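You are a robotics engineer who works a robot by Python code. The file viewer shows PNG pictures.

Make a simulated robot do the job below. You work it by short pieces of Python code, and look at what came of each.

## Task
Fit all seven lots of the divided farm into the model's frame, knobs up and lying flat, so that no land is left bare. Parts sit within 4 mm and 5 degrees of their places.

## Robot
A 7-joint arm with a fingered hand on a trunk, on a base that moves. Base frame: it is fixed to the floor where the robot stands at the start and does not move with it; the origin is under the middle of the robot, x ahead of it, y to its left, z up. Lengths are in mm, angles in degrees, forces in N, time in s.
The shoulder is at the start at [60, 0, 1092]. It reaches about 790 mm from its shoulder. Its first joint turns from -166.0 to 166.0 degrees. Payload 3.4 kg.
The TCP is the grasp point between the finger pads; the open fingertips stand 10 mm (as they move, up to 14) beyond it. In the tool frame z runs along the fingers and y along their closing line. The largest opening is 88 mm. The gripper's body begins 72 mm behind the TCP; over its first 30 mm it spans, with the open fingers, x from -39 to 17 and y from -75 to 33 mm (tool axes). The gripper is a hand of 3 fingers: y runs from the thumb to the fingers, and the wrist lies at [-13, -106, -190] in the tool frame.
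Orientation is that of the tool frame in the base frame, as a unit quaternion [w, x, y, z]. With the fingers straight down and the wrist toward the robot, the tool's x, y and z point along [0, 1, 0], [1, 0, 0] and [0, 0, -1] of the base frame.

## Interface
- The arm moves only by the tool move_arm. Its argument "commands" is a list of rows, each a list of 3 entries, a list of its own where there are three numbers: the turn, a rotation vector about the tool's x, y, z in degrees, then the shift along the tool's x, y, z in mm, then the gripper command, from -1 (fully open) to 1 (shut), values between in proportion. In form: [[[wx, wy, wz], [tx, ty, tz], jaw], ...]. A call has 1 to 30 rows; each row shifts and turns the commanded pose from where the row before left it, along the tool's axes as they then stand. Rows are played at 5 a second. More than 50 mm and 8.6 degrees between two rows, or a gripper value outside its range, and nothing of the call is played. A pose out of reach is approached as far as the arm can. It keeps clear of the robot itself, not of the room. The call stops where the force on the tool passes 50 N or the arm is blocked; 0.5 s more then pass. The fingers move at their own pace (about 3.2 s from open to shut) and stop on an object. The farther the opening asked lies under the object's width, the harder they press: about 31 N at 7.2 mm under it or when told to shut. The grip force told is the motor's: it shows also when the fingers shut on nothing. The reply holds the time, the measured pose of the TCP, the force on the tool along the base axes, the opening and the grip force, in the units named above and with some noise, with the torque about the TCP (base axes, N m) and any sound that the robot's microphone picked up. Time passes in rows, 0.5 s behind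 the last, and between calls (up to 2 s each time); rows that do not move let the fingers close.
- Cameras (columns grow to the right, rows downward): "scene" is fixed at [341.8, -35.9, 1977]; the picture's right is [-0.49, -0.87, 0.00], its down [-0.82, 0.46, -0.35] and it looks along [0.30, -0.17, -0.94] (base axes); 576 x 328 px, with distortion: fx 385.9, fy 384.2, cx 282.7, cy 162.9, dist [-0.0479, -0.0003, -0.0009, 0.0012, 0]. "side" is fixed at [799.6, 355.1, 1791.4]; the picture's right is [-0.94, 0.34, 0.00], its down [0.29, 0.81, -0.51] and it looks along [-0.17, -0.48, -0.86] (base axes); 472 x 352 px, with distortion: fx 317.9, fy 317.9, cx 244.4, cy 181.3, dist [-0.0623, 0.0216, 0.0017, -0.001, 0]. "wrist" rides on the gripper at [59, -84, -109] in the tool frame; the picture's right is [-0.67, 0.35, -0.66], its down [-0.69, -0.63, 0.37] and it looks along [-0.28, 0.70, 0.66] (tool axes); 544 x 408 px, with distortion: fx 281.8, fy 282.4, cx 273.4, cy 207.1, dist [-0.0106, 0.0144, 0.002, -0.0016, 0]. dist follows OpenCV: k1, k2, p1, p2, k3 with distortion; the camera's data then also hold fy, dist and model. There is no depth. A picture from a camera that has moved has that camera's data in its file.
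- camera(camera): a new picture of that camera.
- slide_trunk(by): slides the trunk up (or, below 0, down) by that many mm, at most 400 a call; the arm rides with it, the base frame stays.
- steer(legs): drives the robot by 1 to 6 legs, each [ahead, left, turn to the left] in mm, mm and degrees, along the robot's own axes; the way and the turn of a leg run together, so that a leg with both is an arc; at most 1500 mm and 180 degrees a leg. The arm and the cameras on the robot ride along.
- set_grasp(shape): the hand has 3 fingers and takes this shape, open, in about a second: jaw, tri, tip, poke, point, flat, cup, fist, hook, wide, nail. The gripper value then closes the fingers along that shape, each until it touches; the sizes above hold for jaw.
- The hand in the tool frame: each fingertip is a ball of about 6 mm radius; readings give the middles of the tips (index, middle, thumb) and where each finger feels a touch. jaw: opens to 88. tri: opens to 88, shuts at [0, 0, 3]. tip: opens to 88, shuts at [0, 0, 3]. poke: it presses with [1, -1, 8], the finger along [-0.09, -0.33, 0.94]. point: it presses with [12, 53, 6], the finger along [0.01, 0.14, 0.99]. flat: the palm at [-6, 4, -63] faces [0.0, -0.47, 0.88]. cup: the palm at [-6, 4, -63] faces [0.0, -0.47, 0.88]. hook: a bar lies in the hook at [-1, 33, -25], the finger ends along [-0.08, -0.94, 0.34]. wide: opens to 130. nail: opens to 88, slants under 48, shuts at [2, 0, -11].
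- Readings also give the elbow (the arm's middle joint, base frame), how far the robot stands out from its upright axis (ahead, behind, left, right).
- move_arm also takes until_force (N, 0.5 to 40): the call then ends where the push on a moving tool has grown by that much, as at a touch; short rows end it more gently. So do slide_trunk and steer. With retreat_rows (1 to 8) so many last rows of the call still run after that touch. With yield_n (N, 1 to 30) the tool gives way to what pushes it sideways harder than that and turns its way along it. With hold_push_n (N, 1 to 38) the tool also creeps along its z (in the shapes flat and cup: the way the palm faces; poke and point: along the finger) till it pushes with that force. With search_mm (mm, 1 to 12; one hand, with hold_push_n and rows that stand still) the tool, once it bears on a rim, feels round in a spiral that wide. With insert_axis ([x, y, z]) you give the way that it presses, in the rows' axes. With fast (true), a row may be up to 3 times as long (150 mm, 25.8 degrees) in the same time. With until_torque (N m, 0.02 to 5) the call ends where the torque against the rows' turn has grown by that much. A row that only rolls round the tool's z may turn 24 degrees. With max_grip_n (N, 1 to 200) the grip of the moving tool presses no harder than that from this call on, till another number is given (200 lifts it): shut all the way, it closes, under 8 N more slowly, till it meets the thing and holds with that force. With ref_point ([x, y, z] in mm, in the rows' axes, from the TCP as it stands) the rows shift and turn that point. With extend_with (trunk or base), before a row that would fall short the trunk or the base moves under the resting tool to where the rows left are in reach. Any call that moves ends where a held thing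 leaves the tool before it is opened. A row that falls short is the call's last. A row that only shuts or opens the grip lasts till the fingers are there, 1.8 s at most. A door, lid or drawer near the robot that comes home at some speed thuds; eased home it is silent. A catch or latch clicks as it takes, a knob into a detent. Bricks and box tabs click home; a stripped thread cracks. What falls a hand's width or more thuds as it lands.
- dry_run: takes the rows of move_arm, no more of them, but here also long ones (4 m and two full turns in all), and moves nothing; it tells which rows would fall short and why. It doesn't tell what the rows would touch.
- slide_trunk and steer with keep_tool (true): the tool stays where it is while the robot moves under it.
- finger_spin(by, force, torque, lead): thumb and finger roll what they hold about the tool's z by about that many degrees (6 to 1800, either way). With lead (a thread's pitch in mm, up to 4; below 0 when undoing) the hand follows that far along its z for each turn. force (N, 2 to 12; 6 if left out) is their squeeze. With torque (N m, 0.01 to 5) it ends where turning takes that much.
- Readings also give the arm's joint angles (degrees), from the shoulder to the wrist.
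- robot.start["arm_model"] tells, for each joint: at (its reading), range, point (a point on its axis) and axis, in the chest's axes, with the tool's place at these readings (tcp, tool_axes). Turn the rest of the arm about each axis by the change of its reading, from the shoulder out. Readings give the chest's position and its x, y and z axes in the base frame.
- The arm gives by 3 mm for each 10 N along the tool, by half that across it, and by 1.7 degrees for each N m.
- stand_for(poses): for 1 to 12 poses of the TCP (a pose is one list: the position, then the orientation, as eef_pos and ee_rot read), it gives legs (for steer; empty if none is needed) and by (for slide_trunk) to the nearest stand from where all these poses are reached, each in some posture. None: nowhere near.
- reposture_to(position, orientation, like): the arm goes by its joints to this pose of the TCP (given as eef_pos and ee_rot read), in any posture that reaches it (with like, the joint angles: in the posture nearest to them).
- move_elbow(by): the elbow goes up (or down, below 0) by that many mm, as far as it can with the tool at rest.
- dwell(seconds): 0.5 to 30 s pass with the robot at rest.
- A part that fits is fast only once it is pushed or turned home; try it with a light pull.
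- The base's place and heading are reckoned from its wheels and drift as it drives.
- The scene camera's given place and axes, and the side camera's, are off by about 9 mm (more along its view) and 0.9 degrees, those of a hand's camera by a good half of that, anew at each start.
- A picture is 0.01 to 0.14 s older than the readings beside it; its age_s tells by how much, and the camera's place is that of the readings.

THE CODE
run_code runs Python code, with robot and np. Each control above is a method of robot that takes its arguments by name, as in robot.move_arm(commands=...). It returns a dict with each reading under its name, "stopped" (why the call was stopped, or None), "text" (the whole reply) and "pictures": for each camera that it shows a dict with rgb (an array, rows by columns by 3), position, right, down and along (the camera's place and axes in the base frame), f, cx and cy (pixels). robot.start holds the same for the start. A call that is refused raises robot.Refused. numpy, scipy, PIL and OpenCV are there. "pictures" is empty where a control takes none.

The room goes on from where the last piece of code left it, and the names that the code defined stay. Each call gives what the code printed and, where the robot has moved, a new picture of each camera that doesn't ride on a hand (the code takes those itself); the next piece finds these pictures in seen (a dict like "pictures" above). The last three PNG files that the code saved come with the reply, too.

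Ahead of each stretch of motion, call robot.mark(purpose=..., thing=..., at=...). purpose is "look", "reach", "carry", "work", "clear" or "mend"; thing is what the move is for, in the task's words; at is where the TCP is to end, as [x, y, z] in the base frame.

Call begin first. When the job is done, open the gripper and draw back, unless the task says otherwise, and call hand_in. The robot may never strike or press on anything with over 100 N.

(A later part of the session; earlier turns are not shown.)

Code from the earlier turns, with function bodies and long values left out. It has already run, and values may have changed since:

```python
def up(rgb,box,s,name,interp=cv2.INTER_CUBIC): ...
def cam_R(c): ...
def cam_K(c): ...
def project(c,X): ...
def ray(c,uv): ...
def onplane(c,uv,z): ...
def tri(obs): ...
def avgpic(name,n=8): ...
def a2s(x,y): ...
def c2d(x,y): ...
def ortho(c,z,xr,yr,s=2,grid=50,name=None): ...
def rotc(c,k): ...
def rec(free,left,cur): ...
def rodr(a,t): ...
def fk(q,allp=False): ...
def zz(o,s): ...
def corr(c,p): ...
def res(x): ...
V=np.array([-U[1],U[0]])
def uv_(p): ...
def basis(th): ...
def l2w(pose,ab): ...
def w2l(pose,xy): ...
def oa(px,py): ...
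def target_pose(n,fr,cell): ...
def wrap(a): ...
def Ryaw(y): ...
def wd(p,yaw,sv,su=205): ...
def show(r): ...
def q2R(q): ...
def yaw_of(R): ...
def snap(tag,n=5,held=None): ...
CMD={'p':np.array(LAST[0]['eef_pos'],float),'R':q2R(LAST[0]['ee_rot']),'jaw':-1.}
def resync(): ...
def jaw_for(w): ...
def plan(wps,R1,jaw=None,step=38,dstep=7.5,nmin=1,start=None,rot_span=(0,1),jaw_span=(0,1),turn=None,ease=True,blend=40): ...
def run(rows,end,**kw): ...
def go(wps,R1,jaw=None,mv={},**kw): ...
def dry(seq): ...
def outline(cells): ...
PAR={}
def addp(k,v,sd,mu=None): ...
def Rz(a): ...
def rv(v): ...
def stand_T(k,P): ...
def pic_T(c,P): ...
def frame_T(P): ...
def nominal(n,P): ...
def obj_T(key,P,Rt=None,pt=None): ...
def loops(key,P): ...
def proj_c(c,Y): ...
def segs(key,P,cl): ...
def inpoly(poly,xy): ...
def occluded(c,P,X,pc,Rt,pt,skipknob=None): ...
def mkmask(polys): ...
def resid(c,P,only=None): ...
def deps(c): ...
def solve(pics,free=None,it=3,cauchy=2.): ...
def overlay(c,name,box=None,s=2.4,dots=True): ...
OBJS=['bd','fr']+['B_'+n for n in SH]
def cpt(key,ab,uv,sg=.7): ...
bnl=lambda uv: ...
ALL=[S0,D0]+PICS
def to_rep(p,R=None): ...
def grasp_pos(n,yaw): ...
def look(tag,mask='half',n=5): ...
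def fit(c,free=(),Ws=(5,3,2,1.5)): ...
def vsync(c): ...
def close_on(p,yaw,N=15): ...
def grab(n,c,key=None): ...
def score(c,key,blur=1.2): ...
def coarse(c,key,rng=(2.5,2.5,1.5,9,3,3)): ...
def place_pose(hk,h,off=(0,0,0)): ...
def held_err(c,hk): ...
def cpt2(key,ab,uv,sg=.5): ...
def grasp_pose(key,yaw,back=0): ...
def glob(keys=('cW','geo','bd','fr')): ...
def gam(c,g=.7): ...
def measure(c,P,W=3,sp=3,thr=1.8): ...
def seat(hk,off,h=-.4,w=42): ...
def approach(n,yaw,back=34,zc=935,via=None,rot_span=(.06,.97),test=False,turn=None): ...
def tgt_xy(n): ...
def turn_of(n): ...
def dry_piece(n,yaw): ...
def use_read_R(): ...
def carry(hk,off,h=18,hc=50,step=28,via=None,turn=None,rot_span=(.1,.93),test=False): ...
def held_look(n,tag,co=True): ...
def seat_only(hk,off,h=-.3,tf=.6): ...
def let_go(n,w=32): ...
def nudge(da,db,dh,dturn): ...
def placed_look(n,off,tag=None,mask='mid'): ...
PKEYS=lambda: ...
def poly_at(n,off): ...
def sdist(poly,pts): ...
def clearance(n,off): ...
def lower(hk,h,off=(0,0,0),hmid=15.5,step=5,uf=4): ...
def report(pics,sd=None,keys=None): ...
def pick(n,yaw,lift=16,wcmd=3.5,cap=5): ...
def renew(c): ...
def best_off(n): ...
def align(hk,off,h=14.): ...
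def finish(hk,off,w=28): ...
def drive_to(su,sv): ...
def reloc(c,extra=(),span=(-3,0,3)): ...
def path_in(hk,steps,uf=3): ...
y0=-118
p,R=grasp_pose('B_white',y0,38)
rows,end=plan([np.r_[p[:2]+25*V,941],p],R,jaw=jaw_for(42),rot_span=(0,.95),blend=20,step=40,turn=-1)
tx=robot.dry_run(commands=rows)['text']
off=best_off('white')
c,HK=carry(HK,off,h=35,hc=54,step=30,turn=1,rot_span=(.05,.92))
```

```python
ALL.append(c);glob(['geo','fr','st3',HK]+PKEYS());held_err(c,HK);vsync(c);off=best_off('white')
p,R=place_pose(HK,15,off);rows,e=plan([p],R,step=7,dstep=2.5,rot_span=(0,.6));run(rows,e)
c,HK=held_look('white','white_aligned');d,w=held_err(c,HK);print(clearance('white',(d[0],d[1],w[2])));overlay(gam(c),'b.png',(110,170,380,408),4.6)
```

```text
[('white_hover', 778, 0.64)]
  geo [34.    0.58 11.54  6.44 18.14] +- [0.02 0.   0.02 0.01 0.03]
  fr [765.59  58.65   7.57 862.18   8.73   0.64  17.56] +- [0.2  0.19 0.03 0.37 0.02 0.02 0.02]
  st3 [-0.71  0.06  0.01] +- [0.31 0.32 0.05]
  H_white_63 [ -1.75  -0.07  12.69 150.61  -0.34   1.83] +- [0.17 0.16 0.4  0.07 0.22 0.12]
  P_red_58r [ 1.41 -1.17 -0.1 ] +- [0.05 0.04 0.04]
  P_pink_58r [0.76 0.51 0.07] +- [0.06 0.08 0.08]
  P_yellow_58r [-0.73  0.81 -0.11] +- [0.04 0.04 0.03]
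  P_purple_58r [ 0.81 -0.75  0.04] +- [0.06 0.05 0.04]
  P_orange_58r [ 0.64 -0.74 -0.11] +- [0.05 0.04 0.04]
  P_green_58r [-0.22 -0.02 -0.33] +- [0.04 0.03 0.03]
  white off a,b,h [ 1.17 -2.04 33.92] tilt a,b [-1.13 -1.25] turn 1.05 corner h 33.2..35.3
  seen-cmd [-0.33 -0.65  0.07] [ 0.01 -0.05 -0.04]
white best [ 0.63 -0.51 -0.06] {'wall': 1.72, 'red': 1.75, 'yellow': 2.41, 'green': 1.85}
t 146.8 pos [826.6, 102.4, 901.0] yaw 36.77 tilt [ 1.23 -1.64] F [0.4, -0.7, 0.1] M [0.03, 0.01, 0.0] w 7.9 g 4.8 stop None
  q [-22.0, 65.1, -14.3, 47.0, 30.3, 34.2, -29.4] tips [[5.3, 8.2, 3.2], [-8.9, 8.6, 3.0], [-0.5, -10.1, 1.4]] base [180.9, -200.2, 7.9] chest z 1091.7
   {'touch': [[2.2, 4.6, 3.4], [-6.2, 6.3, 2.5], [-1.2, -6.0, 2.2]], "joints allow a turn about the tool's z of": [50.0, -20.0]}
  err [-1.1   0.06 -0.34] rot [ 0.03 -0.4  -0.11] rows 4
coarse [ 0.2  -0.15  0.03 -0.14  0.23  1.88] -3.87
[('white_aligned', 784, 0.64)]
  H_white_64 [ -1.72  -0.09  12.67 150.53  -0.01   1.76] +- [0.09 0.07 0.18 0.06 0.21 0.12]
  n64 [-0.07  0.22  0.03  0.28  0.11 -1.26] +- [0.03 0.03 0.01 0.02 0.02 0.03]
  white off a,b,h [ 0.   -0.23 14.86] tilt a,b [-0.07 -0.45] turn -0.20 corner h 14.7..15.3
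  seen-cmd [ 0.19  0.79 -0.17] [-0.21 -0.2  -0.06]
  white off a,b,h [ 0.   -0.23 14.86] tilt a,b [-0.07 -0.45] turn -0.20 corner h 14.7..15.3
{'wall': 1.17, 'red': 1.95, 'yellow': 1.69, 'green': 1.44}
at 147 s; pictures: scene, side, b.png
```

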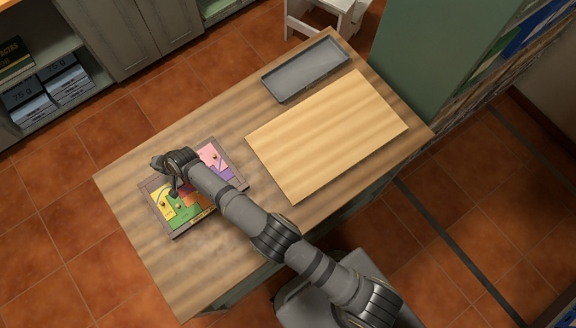

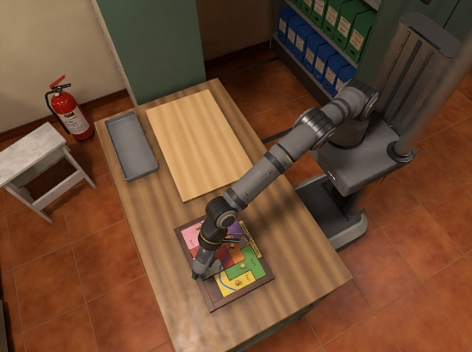

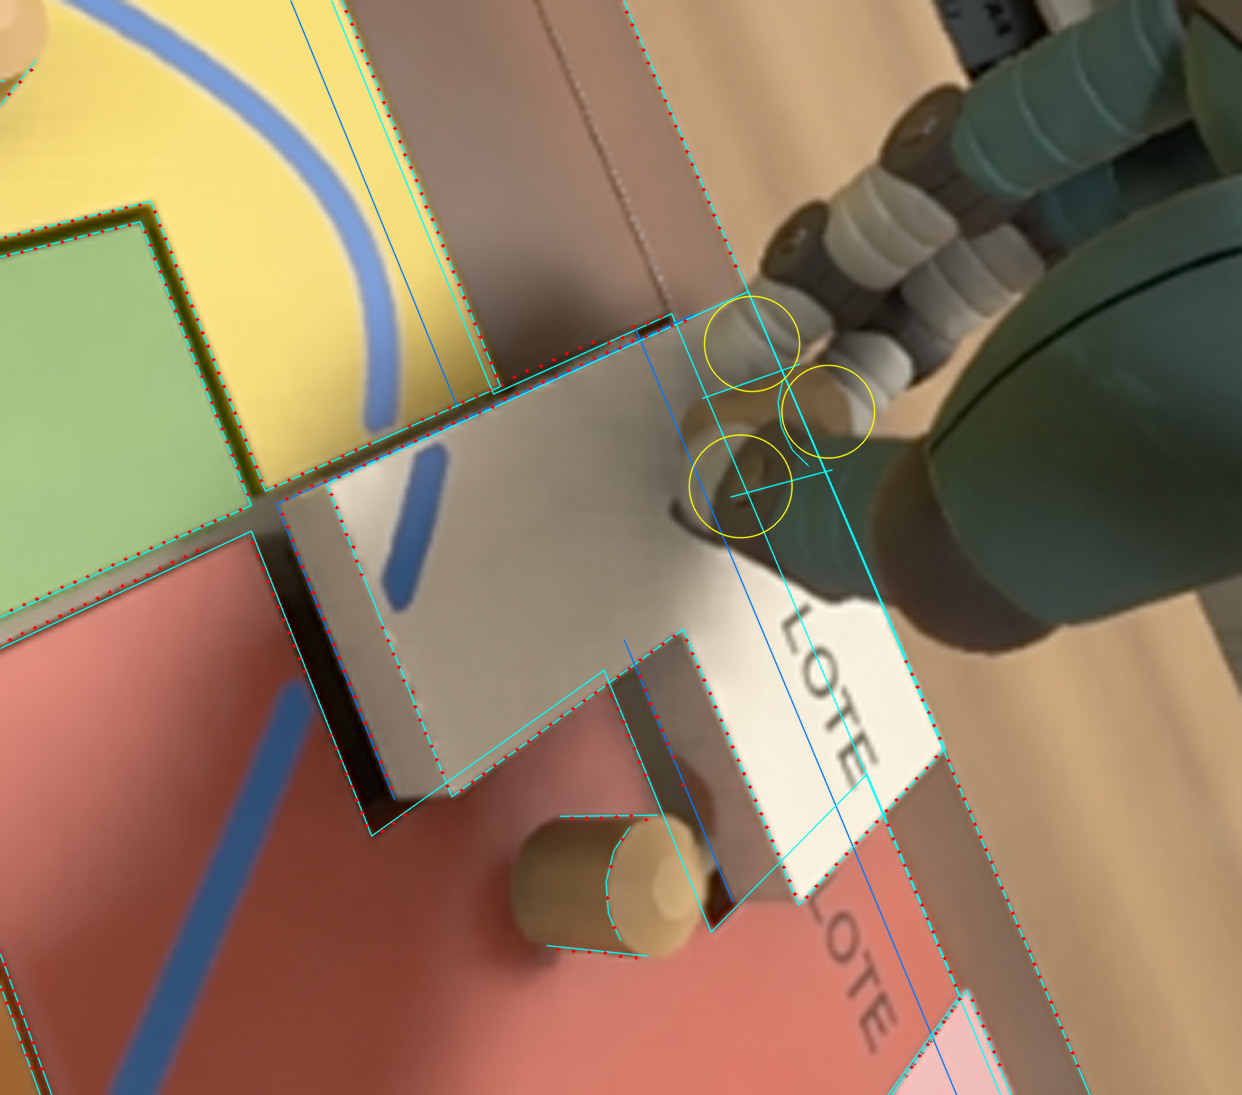

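```python
r=path_in(HK,[(13,(.4,-.4,0)),(2,(.4,-.4,0)),(-.3,(.4,-.4,0))])
c,HK=held_look('white','white_seat');d,w=held_err(c,HK)
if d[2]<1.3 and max(abs(w[:2]))<1.6:
    let_go('white',26)
    c,PK=placed_look('white',(d[0],d[1],w[2]));renew(c)
overlay(gam(c),'a.png',(50,60,450,408),3.2)
```

```text
t 148.2 pos [827.9, 101.9, 886.9] yaw 37.02 tilt [ 1.18 -1.23] F [-0.7, -0.1, 1.7] M [0.05, -0.01, 0.0] w 8.8 g 5.2 stop None
  q [-21.2, 66.6, -12.9, 46.8, 30.9, 32.8, -31.0] tips [[5.3, 8.2, 3.2], [-9.0, 7.8, 3.1], [1.3, -10.1, 1.7]] base [180.9, -200.2, 7.9] chest z 1091.8
   {'touch': [[1.8, 4.9, 3.0], [-6.6, 5.2, 2.7], [-0.7, -5.9, 1.8]], "joints allow a turn about the tool's z of": [50.0, -20.0]}
  err [ 0.14 -0.62  0.87] rot [ 0.19 -0.13  0.  ] rows 5
coarse [ 0.43  0.05  0.08 -0.65  0.51  1.11] -4.61
[('white_seat', 813, 0.58)]
  H_white_65 [ -1.62  -0.12  12.09 149.53  -0.37   2.08] +- [0.13 0.09 0.19 0.06 0.33 0.14]
  n65 [-0.05  0.26  0.04  1.18  0.   -1.39] +- [0.02 0.03 0.01 0.01 0.02 0.03]
  white off a,b,h [ 0.   -0.56  0.98] tilt a,b [0.04 0.5 ] turn -0.83 corner h 0.5..1.1
  seen-cmd [-0.09  0.18  0.7 ] [0.04 0.11 0.17]
  white off a,b,h [ 0.   -0.56  0.98] tilt a,b [0.04 0.5 ] turn -0.83 corner h 0.5..1.1
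t 149.6 pos [826.3, 101.7, 886.3] yaw 37.02 tilt [ 1.13 -1.33] F [-0.4, -0.1, -0.8] M [0.02, 0.02, -0.01] w 26.8 g 0.0 stop None
  q [-21.2, 66.5, -12.8, 47.1, 30.9, 32.6, -31.1] tips [[4.8, 18.0, 3.2], [-9.1, 19.2, 3.6], [-0.2, -18.2, 2.0]] base [180.9, -200.2, 7.9] chest z 1091.7
   {'mean force': [-0.11, 0.15, 0.79], "joints allow a turn about the tool's z of": [50.0, -20.0]}
  err [-1.37 -1.   -0.44] rot [ 0.05 -0.19 -0.17] rows 1
[('white_set', 738, 0.65)]
  P_white_66 [ 0.53 -0.12 -0.86] +- [0.05 0.03 0.08]
  n66 [-0.05  0.16  0.03  0.6  -0.62  0.11] +- [0.02 0.03 0.01 0.01 0.02 0.03]
  seen-cmd [-0.15 -0.27 -0.87] [-0.02  0.05 -0.01]
[('white_set', 743, 0.48)]
  P_red_66r [ 1.84 -1.2  -0.12] +- [0.05 0.08 0.05]
  P_pink_66r [ 1.    0.55 -0.09] +- [0.15 0.16 0.18]
  P_yellow_66r [-0.51  1.   -0.16] +- [0.05 0.09 0.05]
  P_purple_66r [ 0.81 -0.75  0.04] +- [0.25 0.25 0.25]
  P_orange_66r [ 0.84 -0.66 -0.08] +- [0.07 0.1  0.09]
  P_white_66r [ 0.94 -0.06 -0.95] +- [0.07 0.08 0.08]
  P_green_66r [-0.05  0.2  -0.36] +- [0.07 0.09 0.06]
  n66 [-0.02  0.16 -0.07  0.65 -0.99  0.24] +- [0.03 0.04 0.04 0.08 0.05 0.04]
[('white_set', 742, 0.48)]
  geo [34.    0.59 11.55  6.44 18.16] +- [0.02 0.   0.02 0.01 0.03]
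  fr [765.58  58.67   7.57 862.17   8.73   0.65  17.57] +- [0.2  0.19 0.03 0.37 0.02 0.02 0.02]
  P_red_66r [ 1.84 -1.2  -0.12] +- [0.05 0.08 0.05]
  P_pink_66r [ 1.    0.54 -0.09] +- [0.15 0.17 0.18]
  P_yellow_66r [-0.51  1.01 -0.17] +- [0.05 0.1  0.05]
  P_purple_66r [ 0.81 -0.75  0.04] +- [0.25 0.25 0.25]
  P_orange_66r [ 0.84 -0.65 -0.09] +- [0.08 0.1  0.09]
  P_white_66r [ 0.94 -0.06 -0.95] +- [0.07 0.09 0.08]
  P_green_66r [-0.06  0.21 -0.36] +- [0.07 0.09 0.06]
  seen-cmd [-0.21 -0.07  0.12] [ 0.03 -0.   -0.08]
at 150 s; pictures: scene, side, a.png
```

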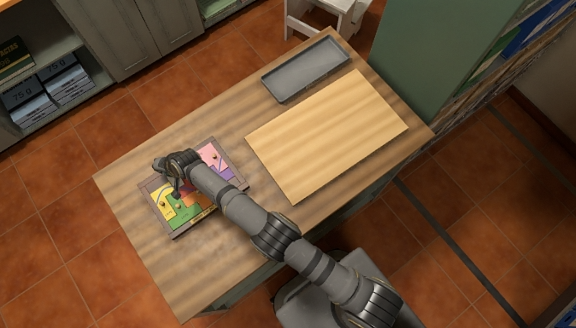

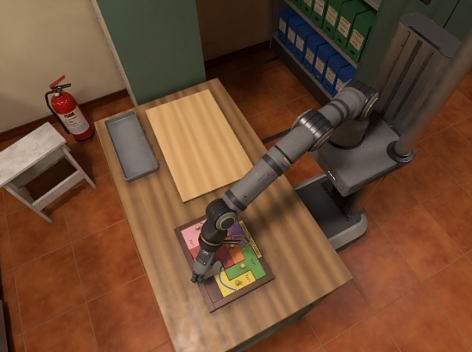

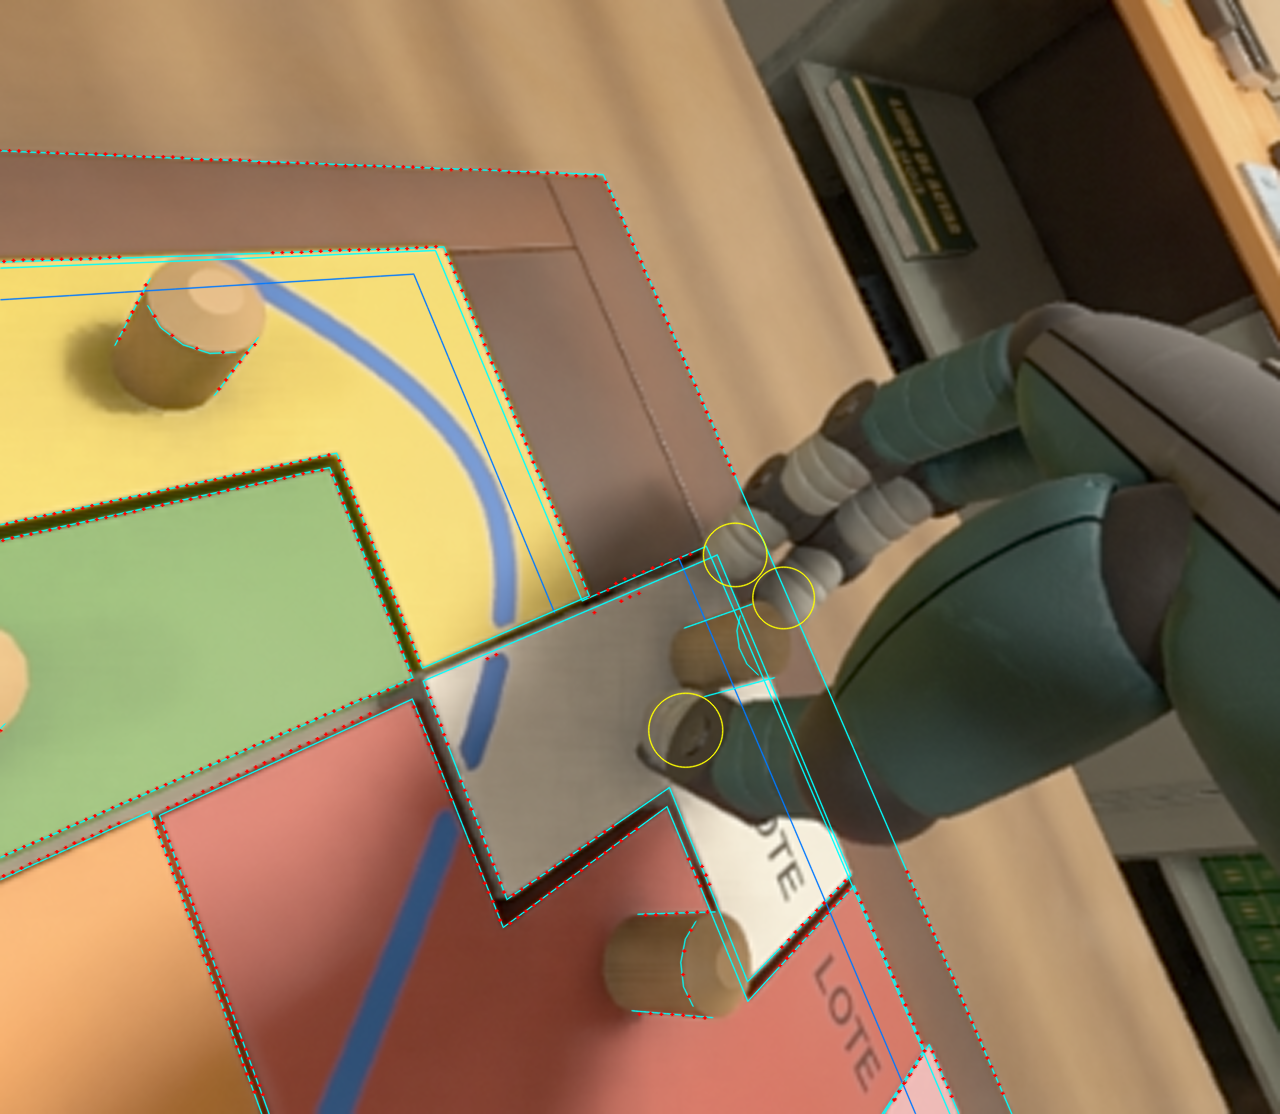

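```python
use_read_R();pe=np.array([700.,-50,1020])
robot.mark(purpose='clear',thing='the finished model',at=pe.tolist())
r=go([np.r_[CMD['p'][:2],945],pe],Ryaw(37),jaw=-1.,jaw_span=(.3,1),rot_span=(.25,1),blend=20,step=30)
c=look('final','open',8);fit(c)
for i,k in enumerate(OBJS):
    if k[0]=='P':
        nk='P_%s_fin'%k.split('_')[1];addp(nk,np.r_[PAR[k],0,0,0],[2,2,3,2,3,3]);OBJS[i]=nk
c['objs']=list(OBJS)
S3=avgpic('scene',8);D3=avgpic('side',8)
sd=fit(c,PKEYS(),Ws=(2,1.5))
up(c['rgb'],(60,0,400,300),3.6,'a.png')
Rc,pc,_,_=pic_T(c,PAR);cc=dict(c,position=pc,right=Rc[:,0],down=Rc[:,1],along=Rc[:,2])
ortho(cc,PAR['fr'][3]+11.6,(630,900),(-110,220),3.5,grid=0,name='b.png')
up(D3['rgb'],(165,195,285,320),7,'c.png')
```

```text
t 152.5 pos [698.3, -52.6, 1019.6] yaw 36.92 tilt [ 0.31 -0.15] F [1.0, 0.5, 0.3] M [-0.03, -0.01, -0.02] w 82.6 g 0.0 stop None
  q [-9.6, 15.1, -9.2, 105.4, 38.0, 31.1, -55.8] tips [[4.9, 49.7, 2.0], [-9.2, 50.4, 3.0], [0.2, -49.7, 1.2]] base [180.9, -200.2, 7.9] chest z 1091.1
   {"joints allow a turn about the tool's z of": [20.0, -100.0]}
  err [-1.7 -2.6 -0.4] rot [-0.15 -0.31 -0.08] rows 10
[('final', 800, 0.65)]
  n67 [-0.09  0.05 -0.16 -0.86  0.52  0.23] +- [0.03 0.03 0.02 0.09 0.09 0.11]
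[('final', 772, 0.33)]
  P_red_fin [ 1.33 -0.82 -0.65 -0.12 -1.2  -2.23] +- [0.26 0.54 0.19 0.59 0.25 0.27]
  P_pink_fin [ 0.03 -0.41  0.06  1.26 -0.2  -0.09] +- [0.2  1.18 0.16 1.33 0.34 0.35]
  P_yellow_fin [-1.4   1.12  0.05 -0.35  0.12  0.02] +- [0.43 0.48 0.2  0.57 0.24 0.23]
  P_purple_fin [ 0.43  0.53 -0.43 -2.08  0.29 -1.15] +- [0.14 0.23 0.22 0.35 0.19 0.43]
  P_orange_fin [ 0.55 -0.67 -0.26 -0.23 -0.35 -0.12] +- [0.22 0.32 0.11 0.48 0.22 0.19]
  P_white_fin [-0.05  0.36 -0.92 -0.28  0.36 -0.24] +- [0.6  1.08 0.35 1.01 0.4  0.41]
  P_green_fin [-0.93  0.18 -0.19 -0.92 -0.27  0.07] +- [0.34 0.28 0.09 0.5  0.16 0.21]
  n67 [-0.06 -0.   -0.03 -0.73  0.81 -0.06] +- [0.05 0.05 0.03 0.15 0.21 0.2 ]
at 153 s; pictures: scene, side, a.png, b.png, c.png
```

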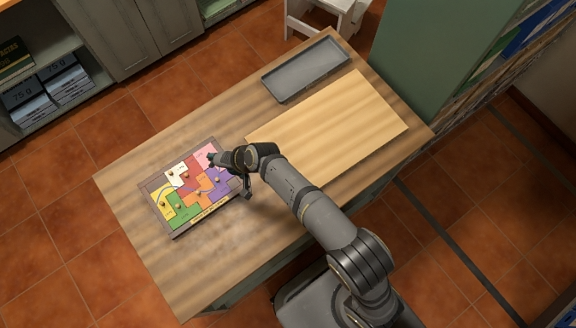

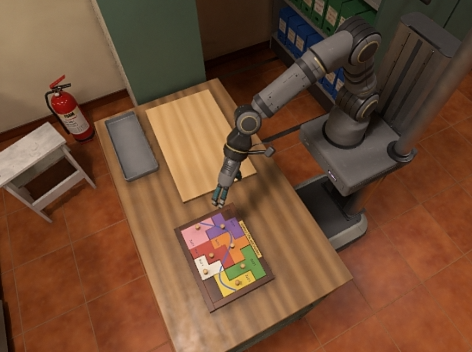

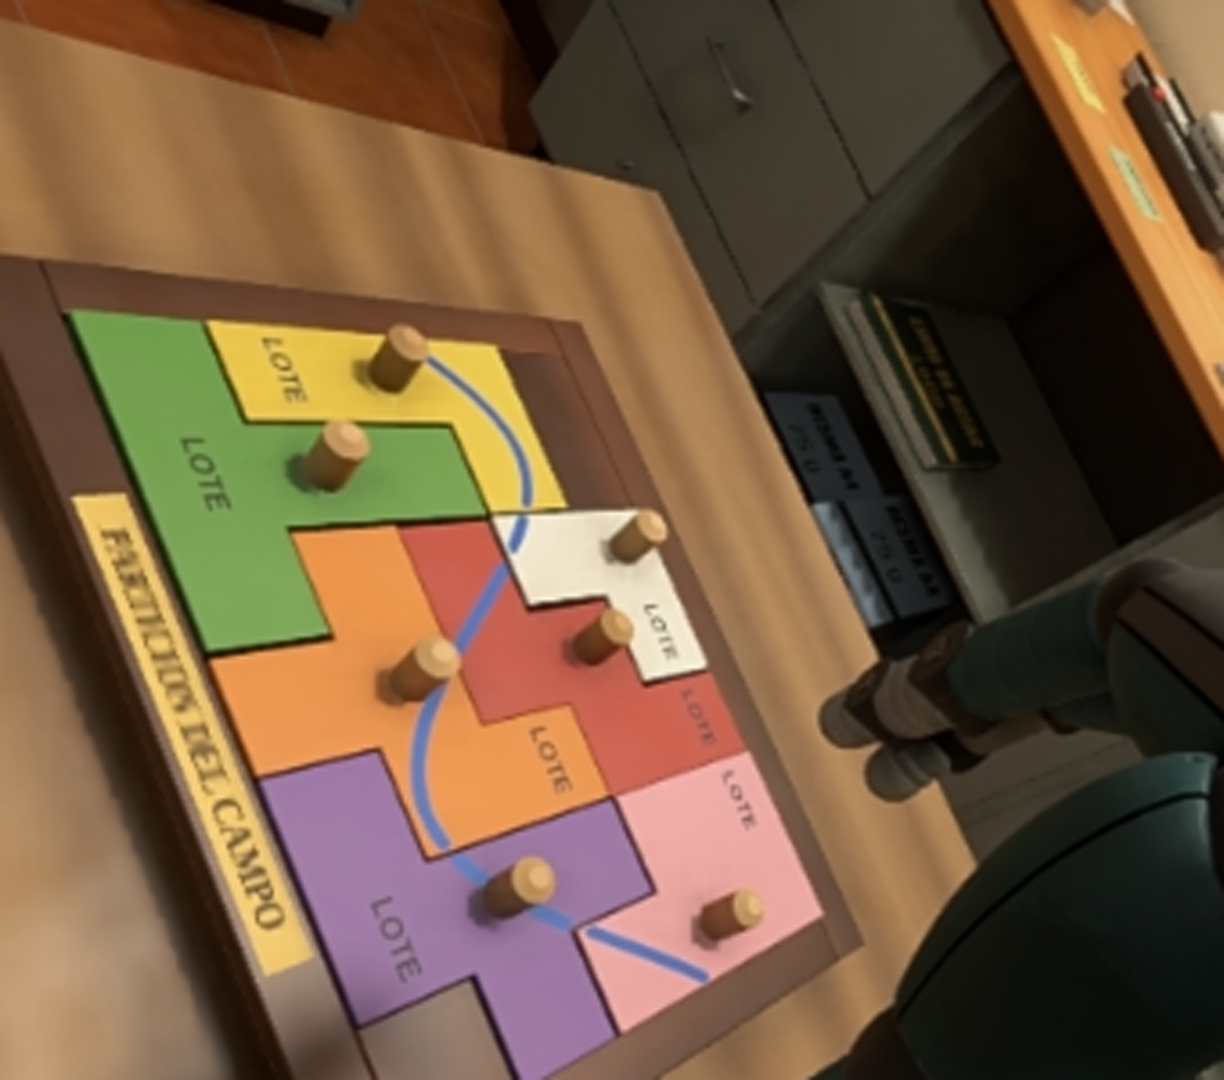

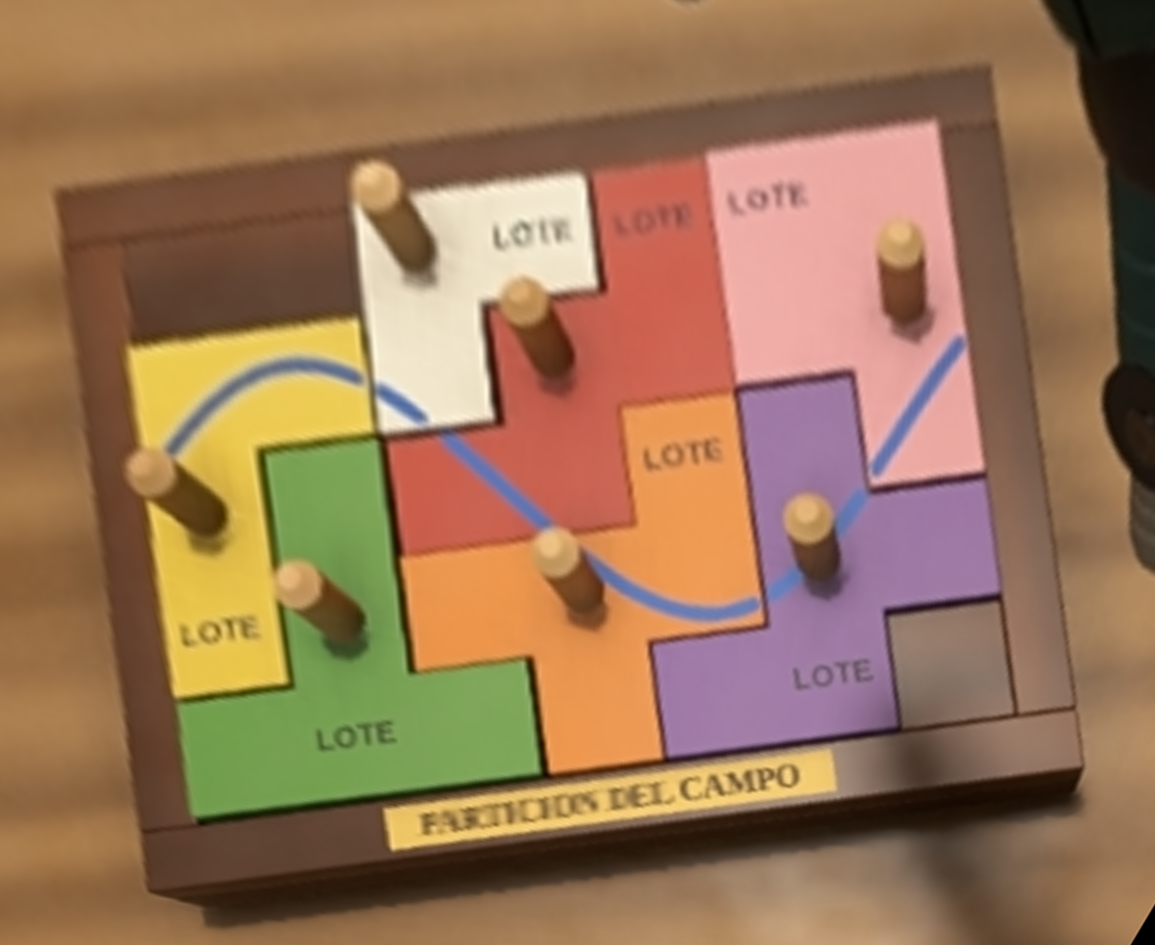

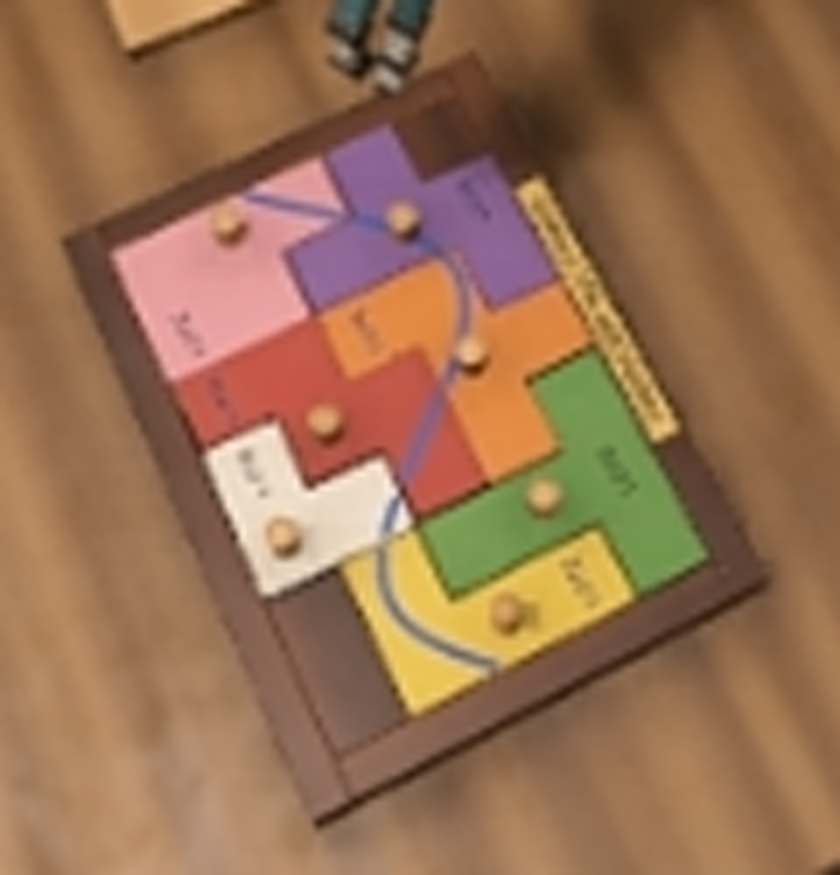

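Request:
hand_in()

```text
Handed in.
```

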